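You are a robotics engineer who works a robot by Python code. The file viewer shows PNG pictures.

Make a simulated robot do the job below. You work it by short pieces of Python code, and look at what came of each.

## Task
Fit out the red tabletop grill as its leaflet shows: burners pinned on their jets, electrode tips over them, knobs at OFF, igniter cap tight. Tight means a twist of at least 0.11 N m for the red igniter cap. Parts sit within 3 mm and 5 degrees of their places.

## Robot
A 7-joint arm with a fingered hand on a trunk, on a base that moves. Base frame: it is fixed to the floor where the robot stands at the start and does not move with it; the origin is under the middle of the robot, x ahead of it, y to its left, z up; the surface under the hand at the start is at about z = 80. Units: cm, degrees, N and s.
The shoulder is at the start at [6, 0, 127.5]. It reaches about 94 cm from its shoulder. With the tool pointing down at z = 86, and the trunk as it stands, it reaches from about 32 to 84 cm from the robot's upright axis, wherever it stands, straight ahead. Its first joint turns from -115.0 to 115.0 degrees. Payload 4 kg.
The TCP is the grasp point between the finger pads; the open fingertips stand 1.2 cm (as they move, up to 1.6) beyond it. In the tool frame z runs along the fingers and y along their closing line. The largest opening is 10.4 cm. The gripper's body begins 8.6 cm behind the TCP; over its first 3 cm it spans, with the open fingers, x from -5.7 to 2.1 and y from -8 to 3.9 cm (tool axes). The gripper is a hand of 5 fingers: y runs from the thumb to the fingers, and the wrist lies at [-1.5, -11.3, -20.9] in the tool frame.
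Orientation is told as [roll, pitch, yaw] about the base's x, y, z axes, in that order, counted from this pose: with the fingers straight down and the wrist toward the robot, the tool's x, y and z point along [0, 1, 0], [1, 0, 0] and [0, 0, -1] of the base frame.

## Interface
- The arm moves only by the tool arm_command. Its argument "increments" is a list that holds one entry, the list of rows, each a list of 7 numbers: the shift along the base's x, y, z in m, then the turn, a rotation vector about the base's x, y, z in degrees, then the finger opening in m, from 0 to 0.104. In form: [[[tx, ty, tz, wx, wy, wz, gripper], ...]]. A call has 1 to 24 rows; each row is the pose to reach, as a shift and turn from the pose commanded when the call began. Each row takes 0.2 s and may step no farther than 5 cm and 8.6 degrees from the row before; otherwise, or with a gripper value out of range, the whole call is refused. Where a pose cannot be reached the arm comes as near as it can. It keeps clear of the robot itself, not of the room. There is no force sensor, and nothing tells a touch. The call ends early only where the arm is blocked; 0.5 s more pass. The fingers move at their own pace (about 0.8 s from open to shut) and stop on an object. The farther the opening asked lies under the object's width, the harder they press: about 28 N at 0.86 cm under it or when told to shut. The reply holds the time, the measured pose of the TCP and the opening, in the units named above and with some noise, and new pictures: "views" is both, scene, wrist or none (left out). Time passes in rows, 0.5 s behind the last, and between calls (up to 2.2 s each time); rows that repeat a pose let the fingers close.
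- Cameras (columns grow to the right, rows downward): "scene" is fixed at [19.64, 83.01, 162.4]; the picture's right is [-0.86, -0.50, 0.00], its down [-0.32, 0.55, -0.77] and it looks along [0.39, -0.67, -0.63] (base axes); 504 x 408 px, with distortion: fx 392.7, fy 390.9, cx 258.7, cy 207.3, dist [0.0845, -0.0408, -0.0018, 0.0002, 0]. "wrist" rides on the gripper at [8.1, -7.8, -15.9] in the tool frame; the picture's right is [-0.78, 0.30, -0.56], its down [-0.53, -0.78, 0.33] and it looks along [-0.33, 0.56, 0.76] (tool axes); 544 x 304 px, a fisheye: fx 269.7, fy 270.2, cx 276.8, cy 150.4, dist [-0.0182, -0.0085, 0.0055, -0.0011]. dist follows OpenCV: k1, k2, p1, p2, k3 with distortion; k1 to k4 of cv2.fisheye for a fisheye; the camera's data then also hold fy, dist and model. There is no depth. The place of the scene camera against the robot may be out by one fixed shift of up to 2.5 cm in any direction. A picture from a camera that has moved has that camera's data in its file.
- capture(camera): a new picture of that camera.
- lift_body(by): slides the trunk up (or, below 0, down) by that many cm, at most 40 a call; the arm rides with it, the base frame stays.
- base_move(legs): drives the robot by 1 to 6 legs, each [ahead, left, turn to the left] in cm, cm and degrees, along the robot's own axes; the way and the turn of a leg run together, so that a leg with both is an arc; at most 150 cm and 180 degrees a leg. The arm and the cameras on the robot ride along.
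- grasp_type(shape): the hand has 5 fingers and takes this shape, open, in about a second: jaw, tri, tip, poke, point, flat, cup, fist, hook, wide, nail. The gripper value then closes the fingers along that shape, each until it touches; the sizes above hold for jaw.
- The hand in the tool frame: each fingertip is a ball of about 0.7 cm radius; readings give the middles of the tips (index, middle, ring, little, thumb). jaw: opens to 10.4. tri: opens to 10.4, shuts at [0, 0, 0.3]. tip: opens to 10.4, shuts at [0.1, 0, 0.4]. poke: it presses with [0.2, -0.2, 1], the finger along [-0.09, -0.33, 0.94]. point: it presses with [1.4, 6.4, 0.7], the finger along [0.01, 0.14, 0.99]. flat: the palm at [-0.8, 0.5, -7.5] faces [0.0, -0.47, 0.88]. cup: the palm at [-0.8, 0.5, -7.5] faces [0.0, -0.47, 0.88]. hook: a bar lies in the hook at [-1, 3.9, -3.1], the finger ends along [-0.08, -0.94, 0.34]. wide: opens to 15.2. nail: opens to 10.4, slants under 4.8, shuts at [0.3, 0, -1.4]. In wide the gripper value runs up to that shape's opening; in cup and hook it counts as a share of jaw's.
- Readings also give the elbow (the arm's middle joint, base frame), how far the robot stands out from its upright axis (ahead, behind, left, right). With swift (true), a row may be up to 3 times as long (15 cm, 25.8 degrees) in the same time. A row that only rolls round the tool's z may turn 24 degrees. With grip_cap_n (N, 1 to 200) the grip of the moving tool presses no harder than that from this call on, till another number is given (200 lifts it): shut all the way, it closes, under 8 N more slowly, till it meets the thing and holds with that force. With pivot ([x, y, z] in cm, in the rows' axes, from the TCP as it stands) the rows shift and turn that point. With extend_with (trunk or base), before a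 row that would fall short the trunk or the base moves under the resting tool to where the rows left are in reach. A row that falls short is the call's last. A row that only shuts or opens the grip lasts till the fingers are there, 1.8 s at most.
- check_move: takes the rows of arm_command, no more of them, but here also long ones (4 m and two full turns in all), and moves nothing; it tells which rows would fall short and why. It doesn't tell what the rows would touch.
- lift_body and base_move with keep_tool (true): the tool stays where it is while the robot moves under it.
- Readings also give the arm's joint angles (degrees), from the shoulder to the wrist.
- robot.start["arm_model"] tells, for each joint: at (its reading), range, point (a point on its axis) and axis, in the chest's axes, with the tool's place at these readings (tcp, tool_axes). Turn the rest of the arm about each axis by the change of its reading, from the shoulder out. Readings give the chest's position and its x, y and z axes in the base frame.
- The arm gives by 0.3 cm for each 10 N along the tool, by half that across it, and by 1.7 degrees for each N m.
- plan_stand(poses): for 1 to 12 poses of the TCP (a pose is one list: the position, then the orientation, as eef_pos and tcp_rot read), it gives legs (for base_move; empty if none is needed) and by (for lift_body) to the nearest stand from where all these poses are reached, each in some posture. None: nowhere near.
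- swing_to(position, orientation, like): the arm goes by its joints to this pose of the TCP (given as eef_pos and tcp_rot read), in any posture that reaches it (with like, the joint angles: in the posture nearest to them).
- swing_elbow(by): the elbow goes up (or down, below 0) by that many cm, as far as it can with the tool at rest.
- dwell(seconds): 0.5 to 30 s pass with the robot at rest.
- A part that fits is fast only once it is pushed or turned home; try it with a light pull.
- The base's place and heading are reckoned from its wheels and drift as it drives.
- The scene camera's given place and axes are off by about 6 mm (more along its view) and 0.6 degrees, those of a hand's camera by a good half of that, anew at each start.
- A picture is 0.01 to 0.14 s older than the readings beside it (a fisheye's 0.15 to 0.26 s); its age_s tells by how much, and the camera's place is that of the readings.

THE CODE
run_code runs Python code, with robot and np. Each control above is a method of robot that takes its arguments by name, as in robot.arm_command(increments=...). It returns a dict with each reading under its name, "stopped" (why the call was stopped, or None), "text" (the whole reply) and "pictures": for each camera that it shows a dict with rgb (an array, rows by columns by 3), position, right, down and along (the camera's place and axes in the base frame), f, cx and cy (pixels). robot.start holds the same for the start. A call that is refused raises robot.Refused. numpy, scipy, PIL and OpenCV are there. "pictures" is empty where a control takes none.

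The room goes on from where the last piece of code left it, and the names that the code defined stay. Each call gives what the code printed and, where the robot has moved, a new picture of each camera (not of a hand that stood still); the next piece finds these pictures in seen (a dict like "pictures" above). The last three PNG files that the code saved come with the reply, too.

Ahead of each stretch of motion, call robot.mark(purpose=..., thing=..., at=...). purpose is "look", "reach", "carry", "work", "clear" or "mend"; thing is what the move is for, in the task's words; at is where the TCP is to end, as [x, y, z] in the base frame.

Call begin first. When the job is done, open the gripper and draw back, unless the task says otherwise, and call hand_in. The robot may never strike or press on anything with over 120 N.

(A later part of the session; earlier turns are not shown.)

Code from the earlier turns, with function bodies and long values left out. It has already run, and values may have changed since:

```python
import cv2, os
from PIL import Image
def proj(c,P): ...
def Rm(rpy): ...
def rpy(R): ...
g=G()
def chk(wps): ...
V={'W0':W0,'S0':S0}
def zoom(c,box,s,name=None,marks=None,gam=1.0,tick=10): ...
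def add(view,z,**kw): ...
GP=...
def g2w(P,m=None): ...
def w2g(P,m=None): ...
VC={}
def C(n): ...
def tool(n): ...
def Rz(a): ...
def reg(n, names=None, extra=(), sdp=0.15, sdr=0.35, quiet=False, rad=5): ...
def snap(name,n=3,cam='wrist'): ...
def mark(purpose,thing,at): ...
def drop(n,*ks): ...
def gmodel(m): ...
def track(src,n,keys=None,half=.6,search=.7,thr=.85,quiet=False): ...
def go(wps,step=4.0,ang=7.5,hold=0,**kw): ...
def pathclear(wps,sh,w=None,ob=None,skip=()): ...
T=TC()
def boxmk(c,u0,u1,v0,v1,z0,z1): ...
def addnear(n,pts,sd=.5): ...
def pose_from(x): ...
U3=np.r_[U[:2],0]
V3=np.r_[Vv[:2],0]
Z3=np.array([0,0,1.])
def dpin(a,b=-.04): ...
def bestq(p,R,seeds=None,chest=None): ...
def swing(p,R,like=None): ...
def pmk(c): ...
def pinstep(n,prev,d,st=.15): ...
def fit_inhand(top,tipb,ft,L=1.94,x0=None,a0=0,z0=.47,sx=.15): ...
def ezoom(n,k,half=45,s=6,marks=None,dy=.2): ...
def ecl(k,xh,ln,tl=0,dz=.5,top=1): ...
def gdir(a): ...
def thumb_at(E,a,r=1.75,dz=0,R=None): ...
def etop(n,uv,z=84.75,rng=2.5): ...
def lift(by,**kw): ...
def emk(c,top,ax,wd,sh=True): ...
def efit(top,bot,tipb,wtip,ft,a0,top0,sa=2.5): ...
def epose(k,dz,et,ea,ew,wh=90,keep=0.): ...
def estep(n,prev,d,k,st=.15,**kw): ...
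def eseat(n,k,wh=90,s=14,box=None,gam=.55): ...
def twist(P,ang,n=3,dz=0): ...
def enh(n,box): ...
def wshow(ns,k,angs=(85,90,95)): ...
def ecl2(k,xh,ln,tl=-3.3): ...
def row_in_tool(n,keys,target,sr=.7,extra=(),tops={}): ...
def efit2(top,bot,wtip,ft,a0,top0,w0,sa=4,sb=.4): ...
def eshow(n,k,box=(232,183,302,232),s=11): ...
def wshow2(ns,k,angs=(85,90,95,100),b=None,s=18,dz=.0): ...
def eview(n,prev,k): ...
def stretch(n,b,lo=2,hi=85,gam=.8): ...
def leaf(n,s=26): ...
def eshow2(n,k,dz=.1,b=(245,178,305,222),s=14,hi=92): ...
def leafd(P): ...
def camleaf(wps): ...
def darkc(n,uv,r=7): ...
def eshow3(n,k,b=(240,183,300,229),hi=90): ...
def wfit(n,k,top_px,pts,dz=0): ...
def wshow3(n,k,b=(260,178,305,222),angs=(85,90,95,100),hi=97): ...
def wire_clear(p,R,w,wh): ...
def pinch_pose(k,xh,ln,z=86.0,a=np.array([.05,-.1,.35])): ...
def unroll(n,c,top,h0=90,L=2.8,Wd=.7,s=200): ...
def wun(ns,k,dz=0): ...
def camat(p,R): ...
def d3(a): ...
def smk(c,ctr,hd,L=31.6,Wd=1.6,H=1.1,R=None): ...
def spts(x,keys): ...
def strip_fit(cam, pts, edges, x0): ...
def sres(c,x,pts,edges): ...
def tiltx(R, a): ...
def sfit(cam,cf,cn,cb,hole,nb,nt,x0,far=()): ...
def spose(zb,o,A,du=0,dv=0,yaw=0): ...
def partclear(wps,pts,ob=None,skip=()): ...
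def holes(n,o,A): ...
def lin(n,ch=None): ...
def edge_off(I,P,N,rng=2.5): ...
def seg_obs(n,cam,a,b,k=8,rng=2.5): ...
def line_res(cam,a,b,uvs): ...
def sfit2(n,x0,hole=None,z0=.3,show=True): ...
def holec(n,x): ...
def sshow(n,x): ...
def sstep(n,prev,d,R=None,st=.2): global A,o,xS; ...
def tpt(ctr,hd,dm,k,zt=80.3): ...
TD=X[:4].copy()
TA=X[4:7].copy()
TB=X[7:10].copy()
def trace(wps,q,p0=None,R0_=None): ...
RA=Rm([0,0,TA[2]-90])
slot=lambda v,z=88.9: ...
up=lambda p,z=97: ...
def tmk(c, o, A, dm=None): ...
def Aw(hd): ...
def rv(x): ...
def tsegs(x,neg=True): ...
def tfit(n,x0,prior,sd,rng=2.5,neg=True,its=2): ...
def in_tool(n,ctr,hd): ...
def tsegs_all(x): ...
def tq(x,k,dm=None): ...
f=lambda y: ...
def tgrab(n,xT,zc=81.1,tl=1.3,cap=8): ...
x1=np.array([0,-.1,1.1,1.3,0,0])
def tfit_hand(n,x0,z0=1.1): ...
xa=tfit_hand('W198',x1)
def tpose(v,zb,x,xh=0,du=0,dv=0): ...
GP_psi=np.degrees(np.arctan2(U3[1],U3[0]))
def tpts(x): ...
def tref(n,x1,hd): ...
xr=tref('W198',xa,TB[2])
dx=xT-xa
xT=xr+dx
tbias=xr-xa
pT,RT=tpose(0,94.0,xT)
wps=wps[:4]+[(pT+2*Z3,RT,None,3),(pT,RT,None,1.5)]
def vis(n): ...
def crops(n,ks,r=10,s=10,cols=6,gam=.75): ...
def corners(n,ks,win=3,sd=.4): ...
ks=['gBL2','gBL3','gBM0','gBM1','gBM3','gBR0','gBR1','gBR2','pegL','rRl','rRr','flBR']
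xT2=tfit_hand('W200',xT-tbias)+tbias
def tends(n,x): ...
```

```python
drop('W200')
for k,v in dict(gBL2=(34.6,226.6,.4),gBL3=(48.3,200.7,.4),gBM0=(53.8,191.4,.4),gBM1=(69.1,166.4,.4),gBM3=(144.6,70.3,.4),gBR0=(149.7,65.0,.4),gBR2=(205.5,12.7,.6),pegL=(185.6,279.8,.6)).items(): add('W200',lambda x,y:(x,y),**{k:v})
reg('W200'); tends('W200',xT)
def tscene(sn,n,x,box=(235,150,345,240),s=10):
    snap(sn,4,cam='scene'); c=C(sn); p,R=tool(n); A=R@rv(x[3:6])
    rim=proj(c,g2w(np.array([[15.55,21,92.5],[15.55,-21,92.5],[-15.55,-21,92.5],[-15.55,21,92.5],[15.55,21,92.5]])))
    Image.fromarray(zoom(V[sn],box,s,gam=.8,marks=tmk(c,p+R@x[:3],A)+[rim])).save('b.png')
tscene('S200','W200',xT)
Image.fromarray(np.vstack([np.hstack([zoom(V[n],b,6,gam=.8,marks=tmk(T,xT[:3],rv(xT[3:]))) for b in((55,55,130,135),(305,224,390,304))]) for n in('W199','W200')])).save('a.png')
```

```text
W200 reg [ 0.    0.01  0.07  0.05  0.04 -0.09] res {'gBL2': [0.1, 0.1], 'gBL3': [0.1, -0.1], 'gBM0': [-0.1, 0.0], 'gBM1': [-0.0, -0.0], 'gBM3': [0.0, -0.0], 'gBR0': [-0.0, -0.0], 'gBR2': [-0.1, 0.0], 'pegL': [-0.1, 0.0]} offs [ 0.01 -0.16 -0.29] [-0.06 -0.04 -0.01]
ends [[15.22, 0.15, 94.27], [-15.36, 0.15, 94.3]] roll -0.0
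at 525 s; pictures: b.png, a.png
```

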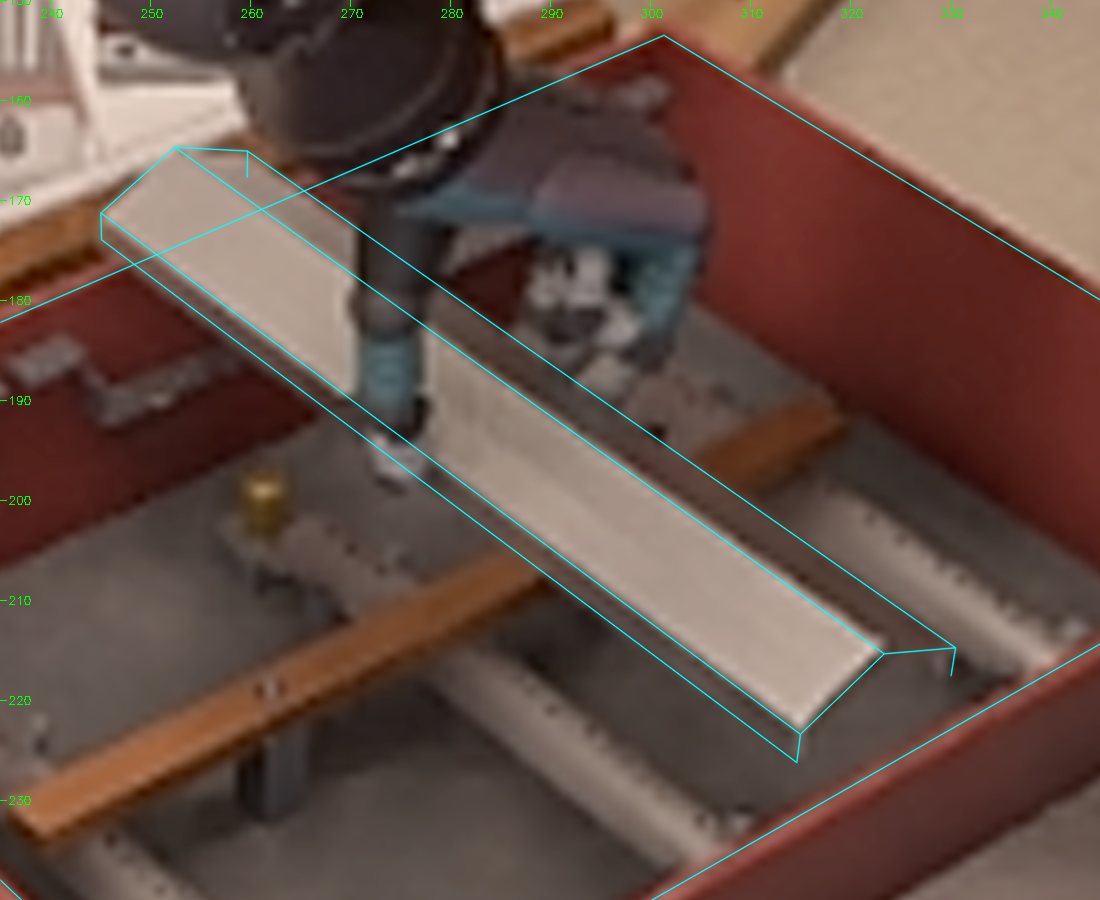

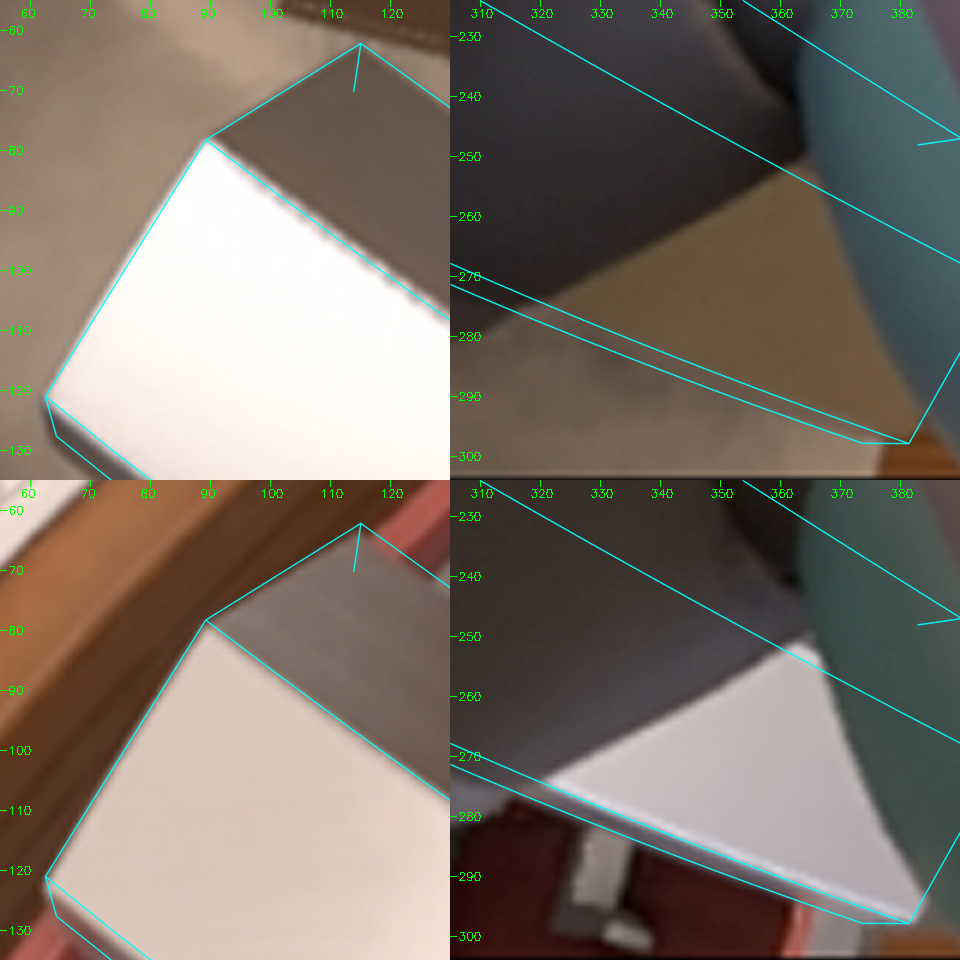

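```python
def tstep(n,prev,d,st=1.0,R=None,box=(55,55,130,135)):
    go([(g.p+d*np.array([1,1,.2]),R,None,st),(g.p+d,R,None,st)],hold=1); snap(n,2); VC[n]=VC[prev].copy(); track(prev,n,quiet=True); reg(n); print(np.array(g.last['fingertips'])[[0,1,4]].tolist())
    tends(n,xT)
    Image.fromarray(np.hstack([zoom(V[n],b,7,gam=.8,marks=tmk(T,xT[:3],rv(xT[3:]))) for b in(box,(305,224,390,304))])).save('a.png')
tstep('W201','W200',.1*U3-.13*V3-2.5*Z3)
```

```text
t 526.2 pos [56.87 -0.01 92.74] rot [  -0.5    0.1 -111.5] w 5.21 | cmd [56.9   0.16 92.59] [  -0.6   -0.1 -111.5] | q [-20.1, 60.9, 6.8, 94.4, 144.4, -59.8, -15.9] 
W201 reg [ 0.12 -0.07 -0.14  0.04 -0.04  0.09] res {'gBL2': [-0.1, 0.4], 'gBL3': [0.2, -0.2], 'gBM0': [-0.1, 0.1], 'gBM1': [0.0, -0.2], 'gBM3': [0.1, 0.1], 'gBR0': [-0.0, -0.0]} offs [ 0.11 -0.05 -0.32] [-0.03  0.12 -0.05]
[[0.96, 3.11, 0.37], [-0.93, 3.18, 0.37], [0.02, -3.74, 0.32]]
ends [[15.27, -0.11, 91.85], [-15.31, -0.14, 91.8]] roll -0.1
at 526 s; pictures: scene, wrist, a.png
```

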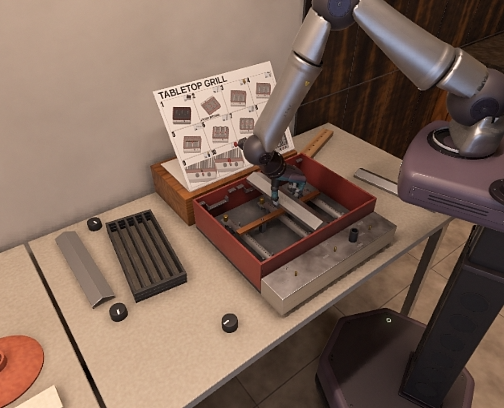

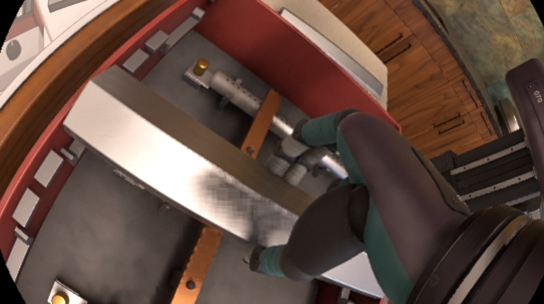

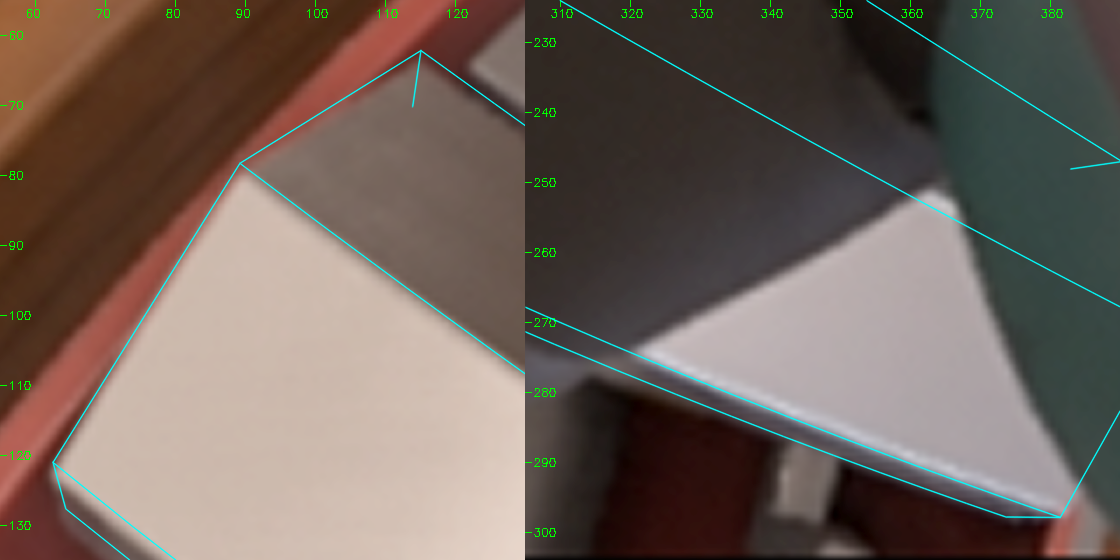

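```python
tstep('W202','W201',.13*V3-3.4*Z3,st=.9,box=(55,55,130,150))  if False else None
def tstep(n,prev,d,st=1.0,R=None):
    go([(g.p+d*np.array([1,1,.2]),R,None,st),(g.p+d,R,None,st)],hold=1); snap(n,2); VC[n]=VC[prev].copy(); track(prev,n,quiet=True); reg(n); print(np.array(g.last['fingertips'])[[0,1,4]].tolist())
    tends(n,xT)
    Image.fromarray(np.hstack([zoom(V[n],b,7,gam=.8,marks=tmk(T,xT[:3],rv(xT[3:]))) for b in((45,50,130,145),(305,209,390,304))])).save('a.png')
tstep('W202','W201',.13*V3-3.4*Z3,st=.9)
```

```text
t 527.6 pos [57.08  0.15 89.42] rot [  -0.5    0.1 -111.5] w 5.16 | cmd [56.95  0.28 89.19] [  -0.6   -0.1 -111.5] | q [-20.4, 66.0, 6.6, 91.6, 143.3, -58.0, -14.4] 
W202 reg [ 0.07 -0.14 -0.11  0.15 -0.1   0.08] res {'gBL3': [0.1, 0.1], 'gBM0': [-0.3, 0.3], 'gBM1': [0.2, -0.7], 'gBM3': [0.0, 0.1], 'gBR0': [-0.1, -0.0]} offs [ 0.09 -0.01 -0.38] [0.1  0.18 0.04]
[[0.96, 3.11, 0.37], [-0.85, 3.22, 0.31], [-0.08, -3.75, 0.26]]
ends [[15.31, -0.03, 88.54], [-15.27, -0.02, 88.42]] roll 0.0
at 528 s; pictures: scene, wrist, a.png
```

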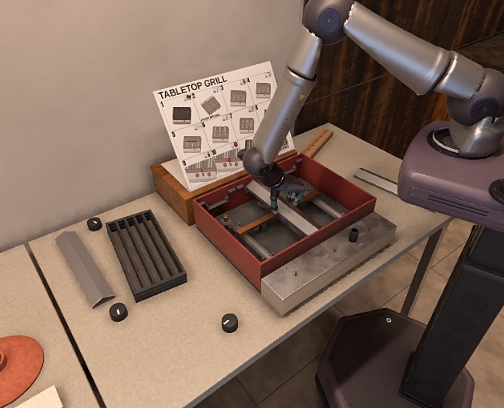

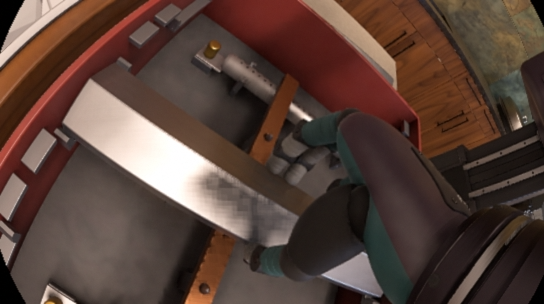

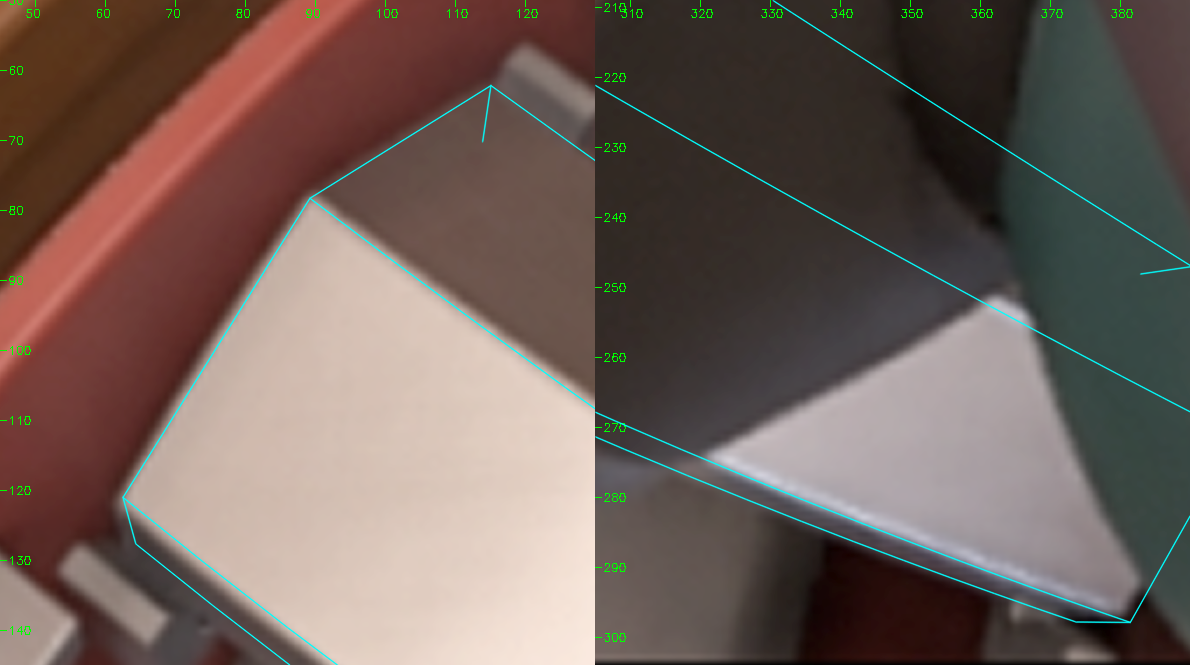

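```python
tstep('W203','W202',-.04*U3-.65*Z3,st=.3)
```

```text
t 528.9 pos [56.81  0.21 89.06] rot [  -0.3    0.  -111.6] w 5.16 | cmd [56.91  0.3  88.54] [  -0.6   -0.1 -111.5] | q [-20.4, 66.6, 6.6, 91.2, 143.1, -57.8, -14.2] 
W203 reg [ 0.02 -0.06 -0.01  0.02 -0.1  -0.06] res {'gBL3': [0.2, 0.1], 'gBM0': [-0.3, 0.3], 'gBM1': [0.2, -0.6], 'gBM3': [-0.1, 0.1], 'gBR0': [0.0, 0.0]} offs [ 0.16 -0.03 -0.55] [-0.03  0.16 -0.02]
[[0.96, 3.11, 0.37], [-0.86, 3.08, 0.36], [-0.08, -3.75, 0.26]]
ends [[15.19, -0.03, 88.04], [-15.38, -0.04, 87.96]] roll -0.1
at 529 s; pictures: scene, wrist, a.png
```

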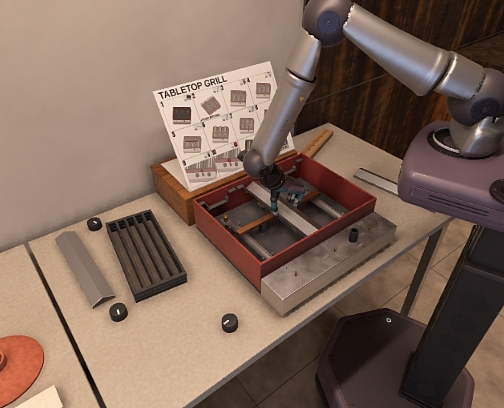

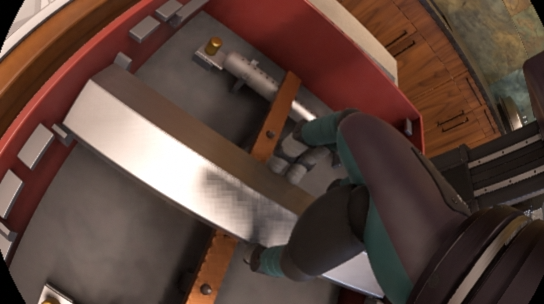

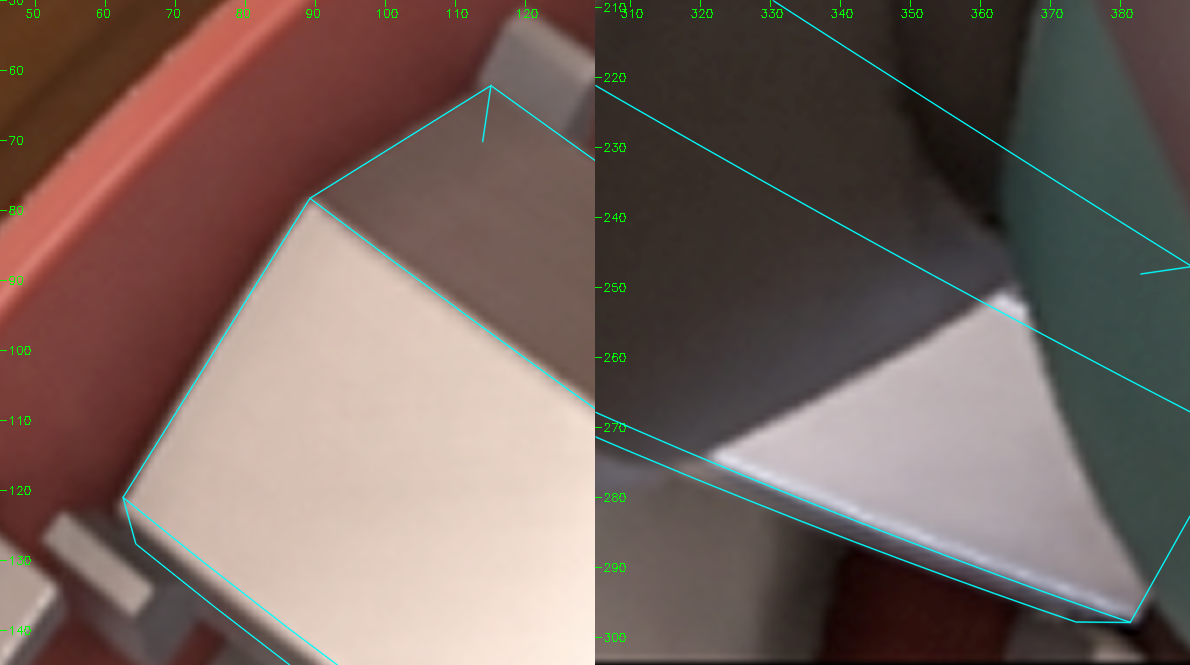

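```python
mark('clear','heat tent',g.p+5*Z3)
go([(g.p+.15*Z3,None,None,.3)],hold=0)
go([(None,None,7.3)],hold=0)
go([(g.p+5*Z3,None,None,2)],hold=1); snap('W204',3); VC['W204']=VC['W200'].copy(); track('W200','W204',quiet=True); reg('W204')
x0=in_tool('W204',g2w(np.array([0,0,88.0])),GP_psi)
Image.fromarray(zoom(V['W204'],(30,50,400,304),3.2,gam=.8,marks=tmk(T,x0[:3],rv(x0[3:])))).save('a.png')
tscene('S204','W204',x0,box=(235,165,345,250))
```

```text
t 529.4 pos [56.81  0.22 89.08] rot [  -0.4   -0.1 -111.6] w 5.16 | cmd [56.91  0.3  88.69] [  -0.6   -0.1 -111.5] | q [-20.4, 66.6, 6.6, 91.3, 143.1, -57.8, -14.2] 
t 530.9 pos [56.86  0.19 88.91] rot [  -0.4    0.  -111.6] w 7.41 | cmd [56.91  0.3  88.69] [  -0.6   -0.1 -111.5] | q [-20.3, 66.7, 6.6, 91.4, 143.0, -57.6, -14.2] 
t 532.1 pos [56.85  0.36 93.82] rot [  -0.4    0.  -111.6] w 7.41 | cmd [56.91  0.3  93.69] [  -0.6   -0.1 -111.5] | q [-20.0, 59.5, 7.2, 94.8, 144.7, -60.8, -16.3] 
W204 reg [-0.07  0.07  0.11 -0.09 -0.07 -0.11] res {'gBL2': [0.1, 0.2], 'gBL3': [0.2, -0.1], 'gBM0': [-0.1, 0.0], 'gBM1': [-0.1, -0.1], 'gBM3': [-0.0, 0.1], 'gBR0': [-0.0, -0.0], 'pegL': [-0.2, -0.0]} offs [ 0.11 -0.18  0.02] [-0.27  0.1  -0.08]
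at 532 s; pictures: scene, wrist, a.png, b.png
```

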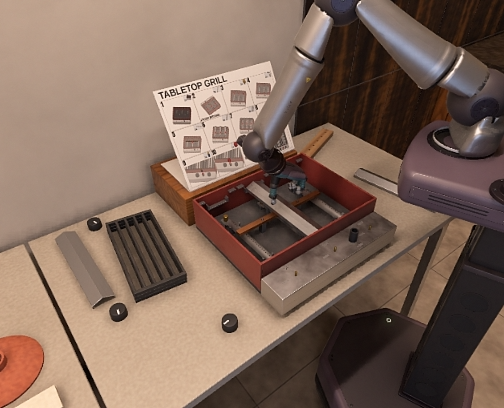

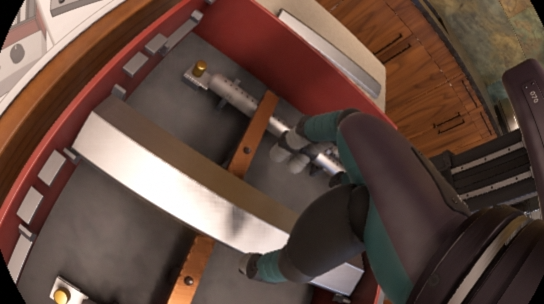

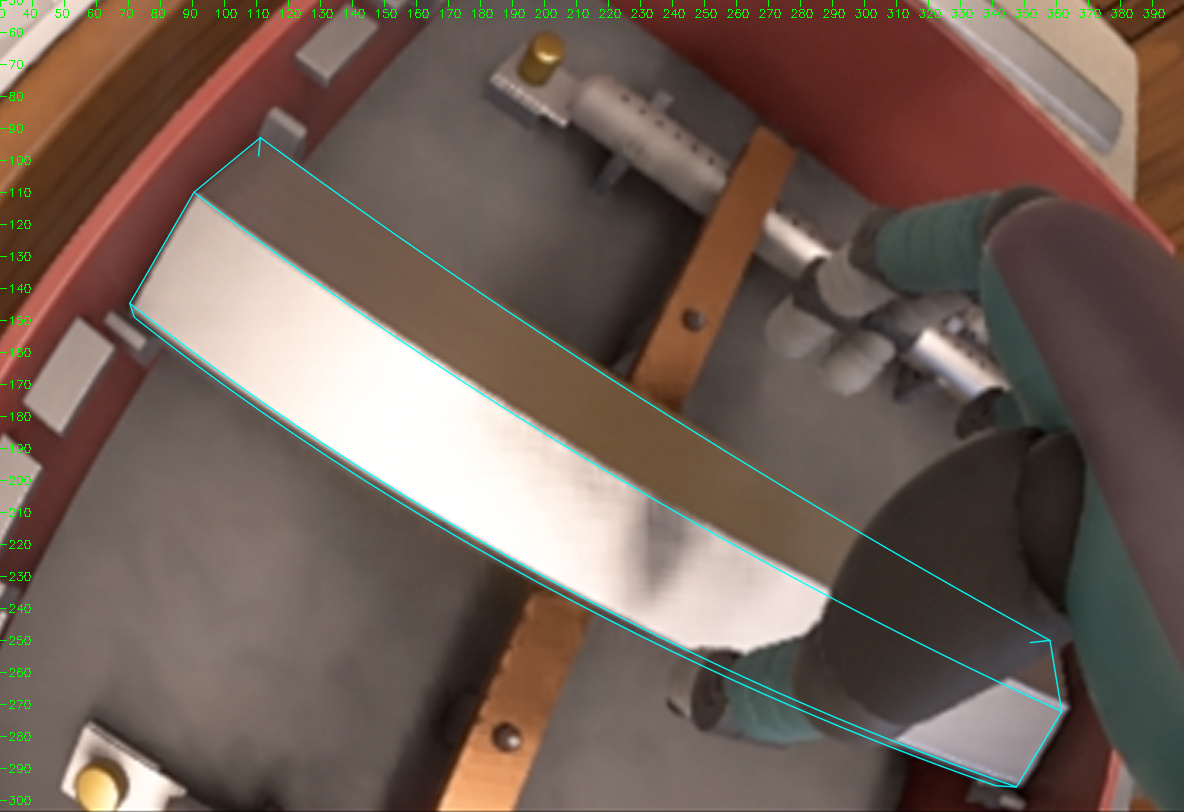

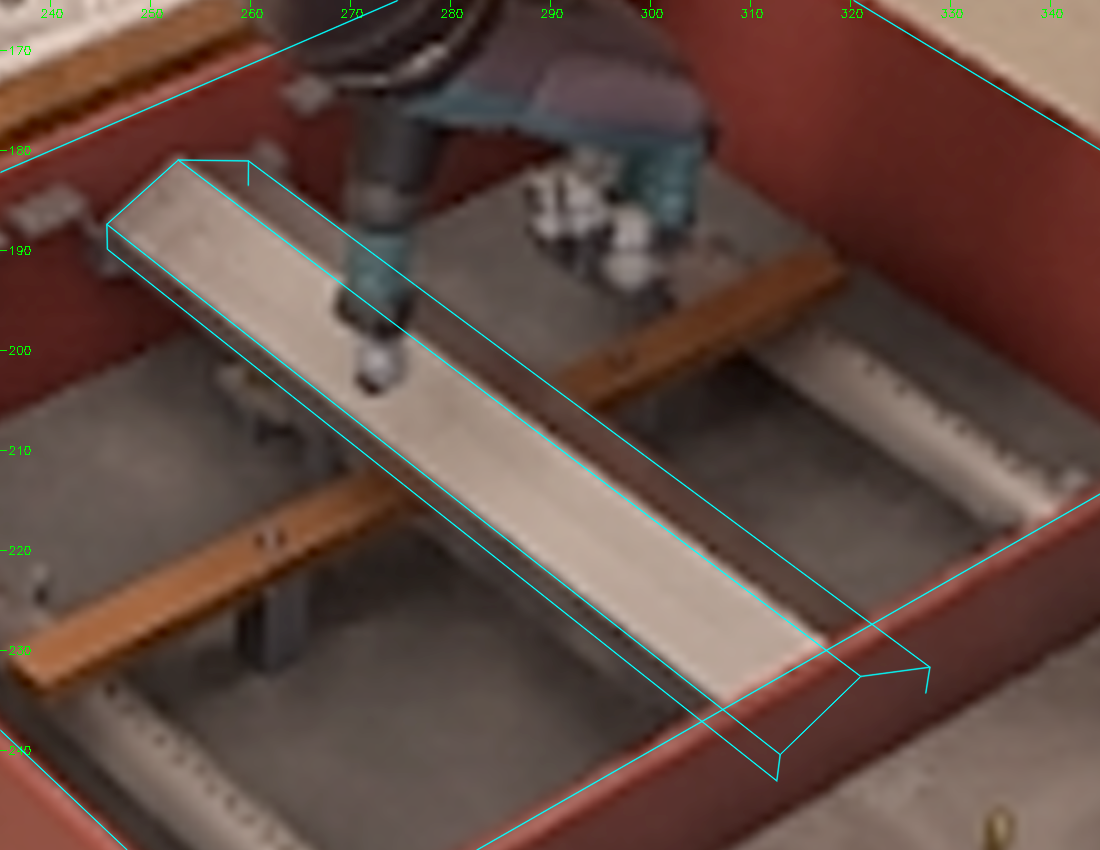

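```python
ph=np.r_[TA[:2],85.6]
wps=[(g.p+np.array([-1,-1.5,3]),None,7.4),(np.array([47,-22,96.5]),Rm([0,0,-106]),7.4),(ph+np.array([3,4,7]),RA,7.4),(ph,RA,7.4,2.5)]
r=chk(wps); pathclear(wps,'tri',skip=('tentA',))
if 'every row' in r['text']:
    mark('reach','heat tent',ph); go(wps,hold=1); snap('W205',3); print(g.last['fingertips'])
    x0=in_tool('W205',np.r_[TA[:2],80.3],TA[2]); print(x0.round(2))
    Image.fromarray(zoom(V['W205'],(20,50,420,304),3,gam=.8,marks=tmk(T,x0[:3],rv(x0[3:])))).save('a.png')
```

```text
every row is in reach
fingertips at the last pose, as now bent (base frame): [[32.4, -42.1, 85.3], [30.7, -41.7, 85.3], [30.2, -36.4, 91.2], [29.0, -36.0, 91.9], [33.5, -33.2, 85.4]]
min clear 2.63 ('thumb', 'right') row 14 of 28
t 536.4 pos [ 32.33 -37.78  85.87] rot [   0.1    0.1 -102.5] w 7.41 | cmd [ 32.45 -37.58  85.6 ] [   0.     0.  -102.5] | q [30.2, 72.8, -16.9, 126.0, 31.0, -36.7, 41.1] 
[[0.96, 4.39, 0.39], [-0.9, 4.4, 0.32], [-2.48, -0.68, -5.53], [-3.69, -0.85, -6.2], [-0.04, -4.48, 0.38]]
[ 0.1  -0.14  5.55 -0.05 -0.02  0.03]
at 536 s; pictures: scene, wrist, a.png
```

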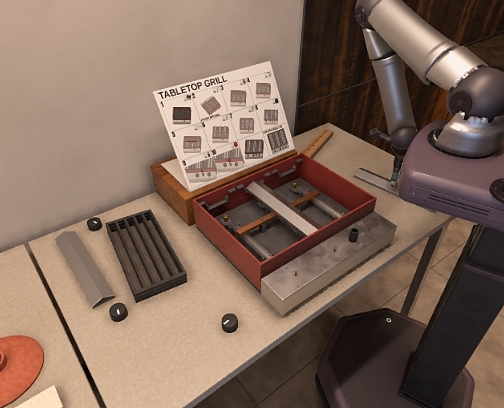

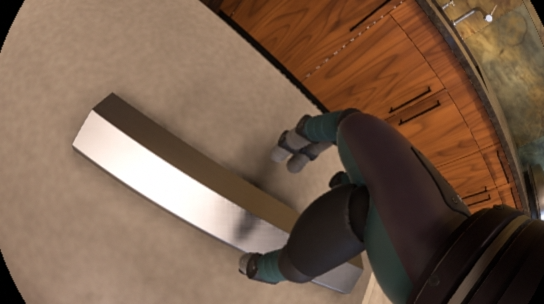

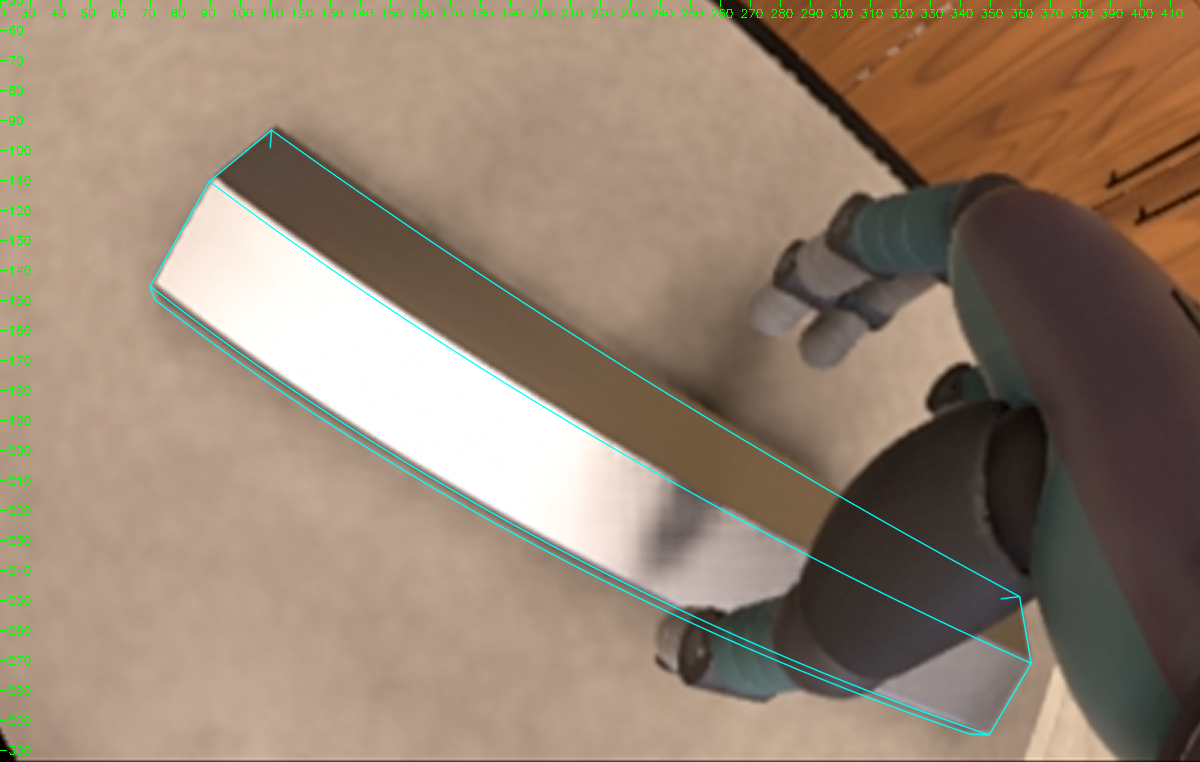

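```python
x=tfit('W205',x0,x0,np.array([.5,.5,.05,.1,.1,3]),rng=2.2)
pg=tgrab('W205',np.r_[x[0]+.03,x[1]-.05,5.55,0,0,.15],zc=81.05,tl=1.0); snap('W206',2)
ft=np.array(g.last['fingertips'])
if ft[0,1]-ft[4,1]<7.15:
    mark('carry','heat tent',pg+1.7*Z3); go([(pg+1.7*Z3,None,None,.6)],hold=2); print(np.array(g.last['fingertips'])[[0,1,4]].tolist())
snap('W207',2)
xa=tfit_hand('W206',xT); xb=tfit_hand('W207',xa); xr=tref('W206',xa,TA[2]); xT=xr+xb-xa; print(xT.round(2))
Image.fromarray(np.vstack([zoom(V[n],(40,50,420,304),2.6,gam=.8,marks=tmk(T,xT[:3],rv(xT[3:]))) for n in('W206','W207')])).save('a.png')
```

```text
W205 [ 0.05  0.07  5.52 -1.24  0.04 -0.11] rms 2.16 [0.2, -0.3, -0.0, 0.3, 0.3, 0.2]
t 538.1 pos [ 32.37 -37.77  81.26] rot [  -0.    -1.  -102.4] w 7.04 | cmd [ 32.5  -37.73  81.05] [   0.    -1.  -102.6] | q [29.6, 81.6, -15.3, 119.8, 34.2, -39.1, 42.0] 
t 540.1 pos [ 32.35 -37.77  81.28] rot [  -0.    -1.  -102.4] w 5.24 | cmd [ 32.5  -37.73  81.05] [   0.    -1.  -102.6] | q [29.7, 81.6, -15.3, 119.9, 34.1, -39.2, 42.0] 
[[0.77, 3.25, 0.42], [-0.89, 3.22, 0.43], [0.03, -3.59, 0.35]]
t 541.6 pos [ 32.46 -37.79  82.87] rot [  -0.2   -1.1 -102.5] w 5.22 | cmd [ 32.5  -37.73  82.75] [   0.    -1.  -102.6] | q [29.3, 78.7, -15.9, 122.0, 33.8, -38.4, 41.5] 
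[[0.77, 3.25, 0.42], [-0.89, 3.22, 0.43], [0.03, -3.59, 0.35]]
W206 [ 0.09 -0.03  1.27 -1.3   1.07 -0.51] rms 0.77 [-0.0, -0.0, -0.1, 0.1, 0.1, -0.3]
W207 [ 0.09  0.    1.38 -1.27  1.13 -0.38] rms 1.38 [0.1, -0.0, -0.1, 0.1, 0.1, -0.8]
W206 [ 0.08 -0.1   1.11 -0.6   0.31 -0.3 ] rms 2.48 [0.1, -0.3, -0.1, 0.2, 0.3, -0.5]
[ 0.08 -0.07  1.22 -0.57  0.37 -0.18]
at 542 s; pictures: scene, wrist, a.png
```

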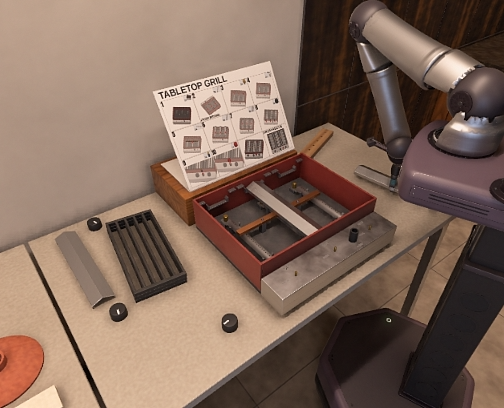

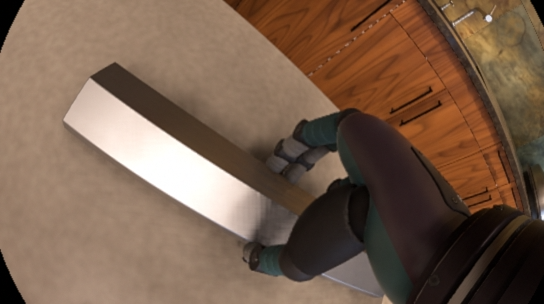

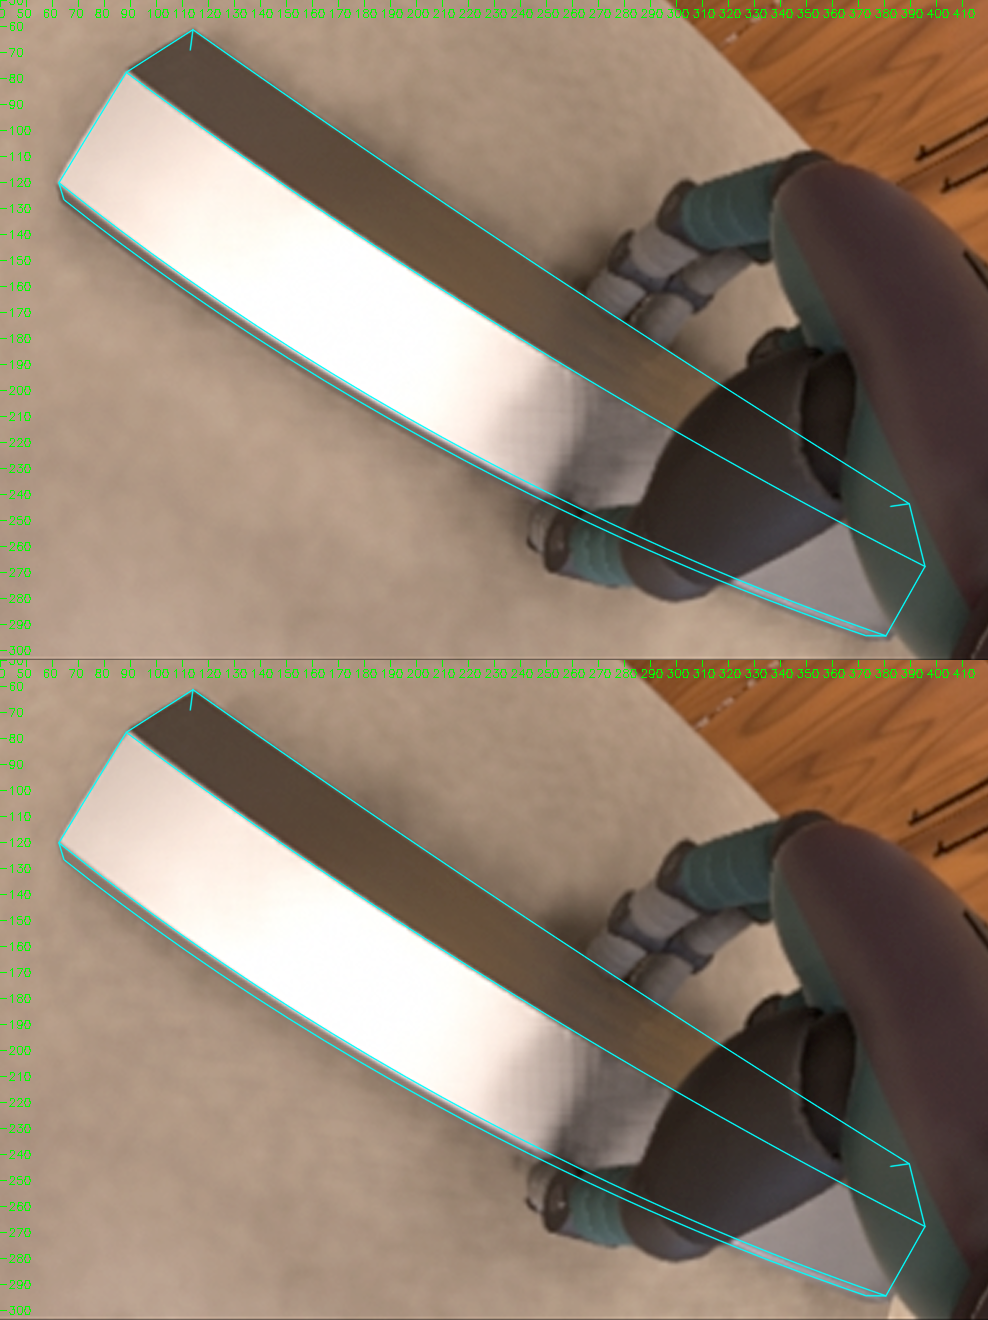

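```python
oc=np.array([.08,-.12,-.28])
pT,RT=tpose(-14,94.0,xT); pT=pT+oc; print(pT,rpy(RT))
wps=[(g.p+np.array([1,0,5]),None,None,2.2),(np.array([40,-36,95.5]),None,None,3),(np.array([47.5,-24,97]),Rz(3)@RT,None,3),(pT+1.5*Z3,RT,None,3),(pT,RT,None,1.5)]
r=chk(wps); pathclear(wps,'tri',5.5,skip=('tentA',)); partclear(wps,tpts(xT),skip=('table','tentA'))
if 'every row' in r['text']:
    mark('carry','heat tent',tpose(-14,88,xT)[0])
    go(wps,step=3,ang=5.5,hold=2); snap('W208',3); print(np.array(g.last['fingertips'])[[0,1,4]].tolist())
    vis('W208'); crops('W208',['gBM0','gBM1','gBM2','gBM3','gBR0','gBR1','gBR2','gBR3','pegR','rimBR','rimFR','flBR'])
    Image.fromarray(zoom(V['W208'],(0,0,400,304),3,gam=.75,marks=tmk(T,xT[:3],rv(xT[3:])))).save('b.png')
```

```text
[ 51.664 -12.528  94.937] [  -0.372    0.57  -112.009]
every row is in reach
fingertips at the last pose, as now bent (base frame): [[51.3, -15.8, 94.6], [49.7, -15.2, 94.6], [49.6, -11.2, 101.6], [48.5, -10.8, 102.1], [53.1, -9.2, 94.8]]
min clear 3.04 ('index', 'right') row 15 of 20
part clear (1.21, 'back', 19, array([ 51.7, -12.5,  94.9]))
t 546.8 pos [ 51.93 -12.63  95.22] rot [  -0.5    0.4 -111.8] w 5.23 | cmd [ 51.66 -12.53  94.94] [  -0.4    0.6 -112. ] | q [-62.2, 84.4, -63.2, 113.3, 54.0, 51.7, 83.6] 
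[[0.92, 3.2, 0.4], [-0.89, 3.22, 0.43], [0.03, -3.59, 0.35]]
padM [ 68.  291.6]; padR [129.  170.7]; sockR [307.1 238.3]; stemR [370.4 282.4]; fRl [288.4 270.6]; rRl [162.3 206.4]; fRr [296.4 244.7]; rRr [177.5 177.8]; pegR [187. 280.]; rimBR [140.   41.4]; rimFR [381.7 213.9]; flBR [127.9 101.6]; panFR [385.  241.3]; panBR [352.1 220.4]; gBM2 [ 34.6 226.9]; gBM3 [ 48.3 200.5]; gBR0 [ 53.5 191.2]; gBR1 [ 68.9 165.8]; gBR2 [130.2  84.8]; gBR3 [145.1  68.3]; gFR2 [359.2 234.4]; gFR3 [362.3 217.3];
at 547 s; pictures: scene, wrist, a.png, b.png
```

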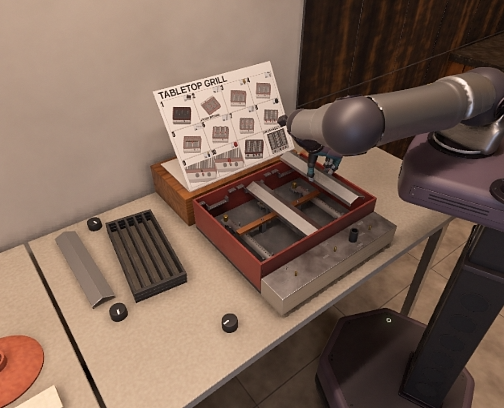

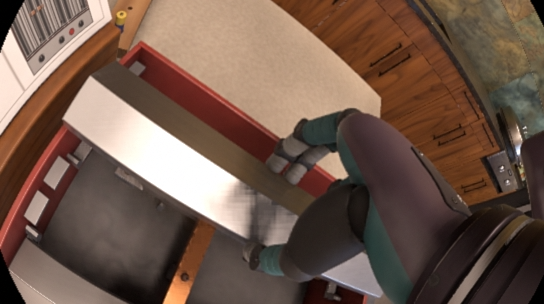

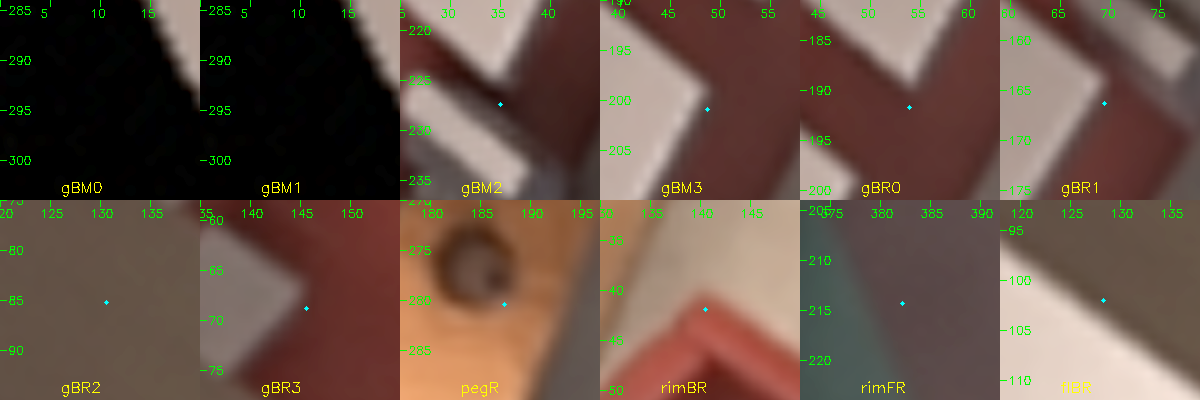

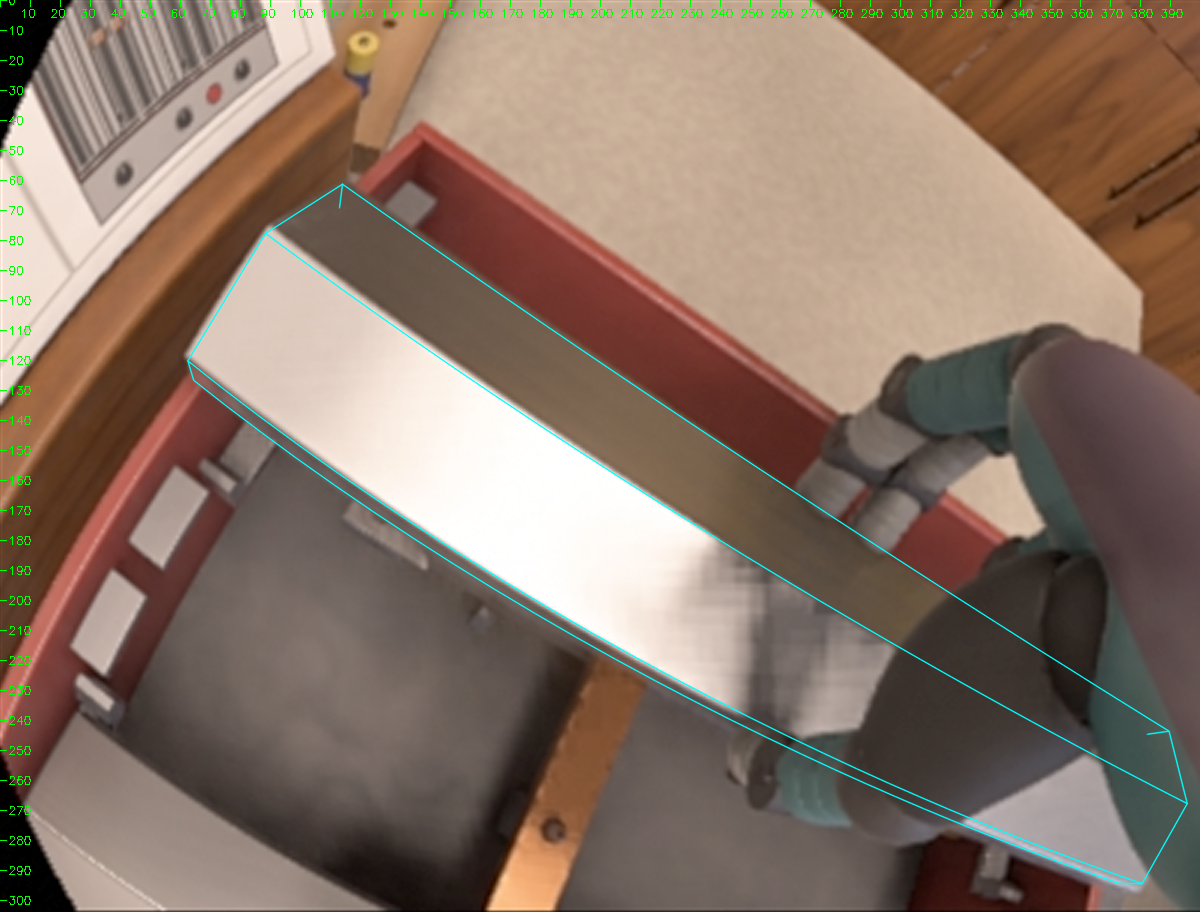

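```python
def addp(n,**k):
    for kk,v in k.items(): add(n,lambda x,y:(x,y),**{kk:v})
addp('W208',gBM2=(34.9,225.1,.4),gBM3=(48.5,198.9,.4),gBR0=(53.9,189.8,.4),gBR1=(69.2,163.9,.4),gBR3=(145.2,66.7,.4),pegR=(186.3,277.8,.6),rimBR=(140.3,39.8,.7)); reg('W208')
xprev=xT.copy()
xT=tfit('W208',xT,xT,np.array([.1,.1,.08,.5,.8,.5]),rng=2.5,its=3); tends('W208',xprev); tends('W208',xT)
tscene('S208','W208',xT,box=(270,140,375,220))
Image.fromarray(np.hstack([zoom(V['W208'],b,7,gam=.8,marks=tmk(T,xT[:3],rv(xT[3:]))) for b in((45,50,130,145),(305,209,390,304))])).save('a.png')
```

```text
W208 reg [ 0.01  0.   -0.06 -0.34  0.03 -0.1 ] res {'gBM2': [-0.0, 0.1], 'gBM3': [0.0, -0.2], 'gBR0': [-0.1, -0.3], 'gBR1': [-0.0, 0.2], 'gBR3': [0.0, 0.1], 'pegR': [0.4, 0.2], 'rimBR': [-0.1, 0.1]} offs [ 0.02 -0.19 -0.18] [-0.12 -0.22 -0.14]
W208 [ 0.08 -0.03  1.33 -0.77  1.79 -0.3 ] rms 0.83 [0.0, -0.1, -0.1, -0.0, -0.1, -0.4]
ends [[15.31, -13.87, 93.83], [-15.26, -13.95, 93.96]] roll -0.0
ends [[15.31, -13.88, 94.1], [-15.26, -14.02, 93.47]] roll 0.2
at 547 s; pictures: b.png, a.png
```

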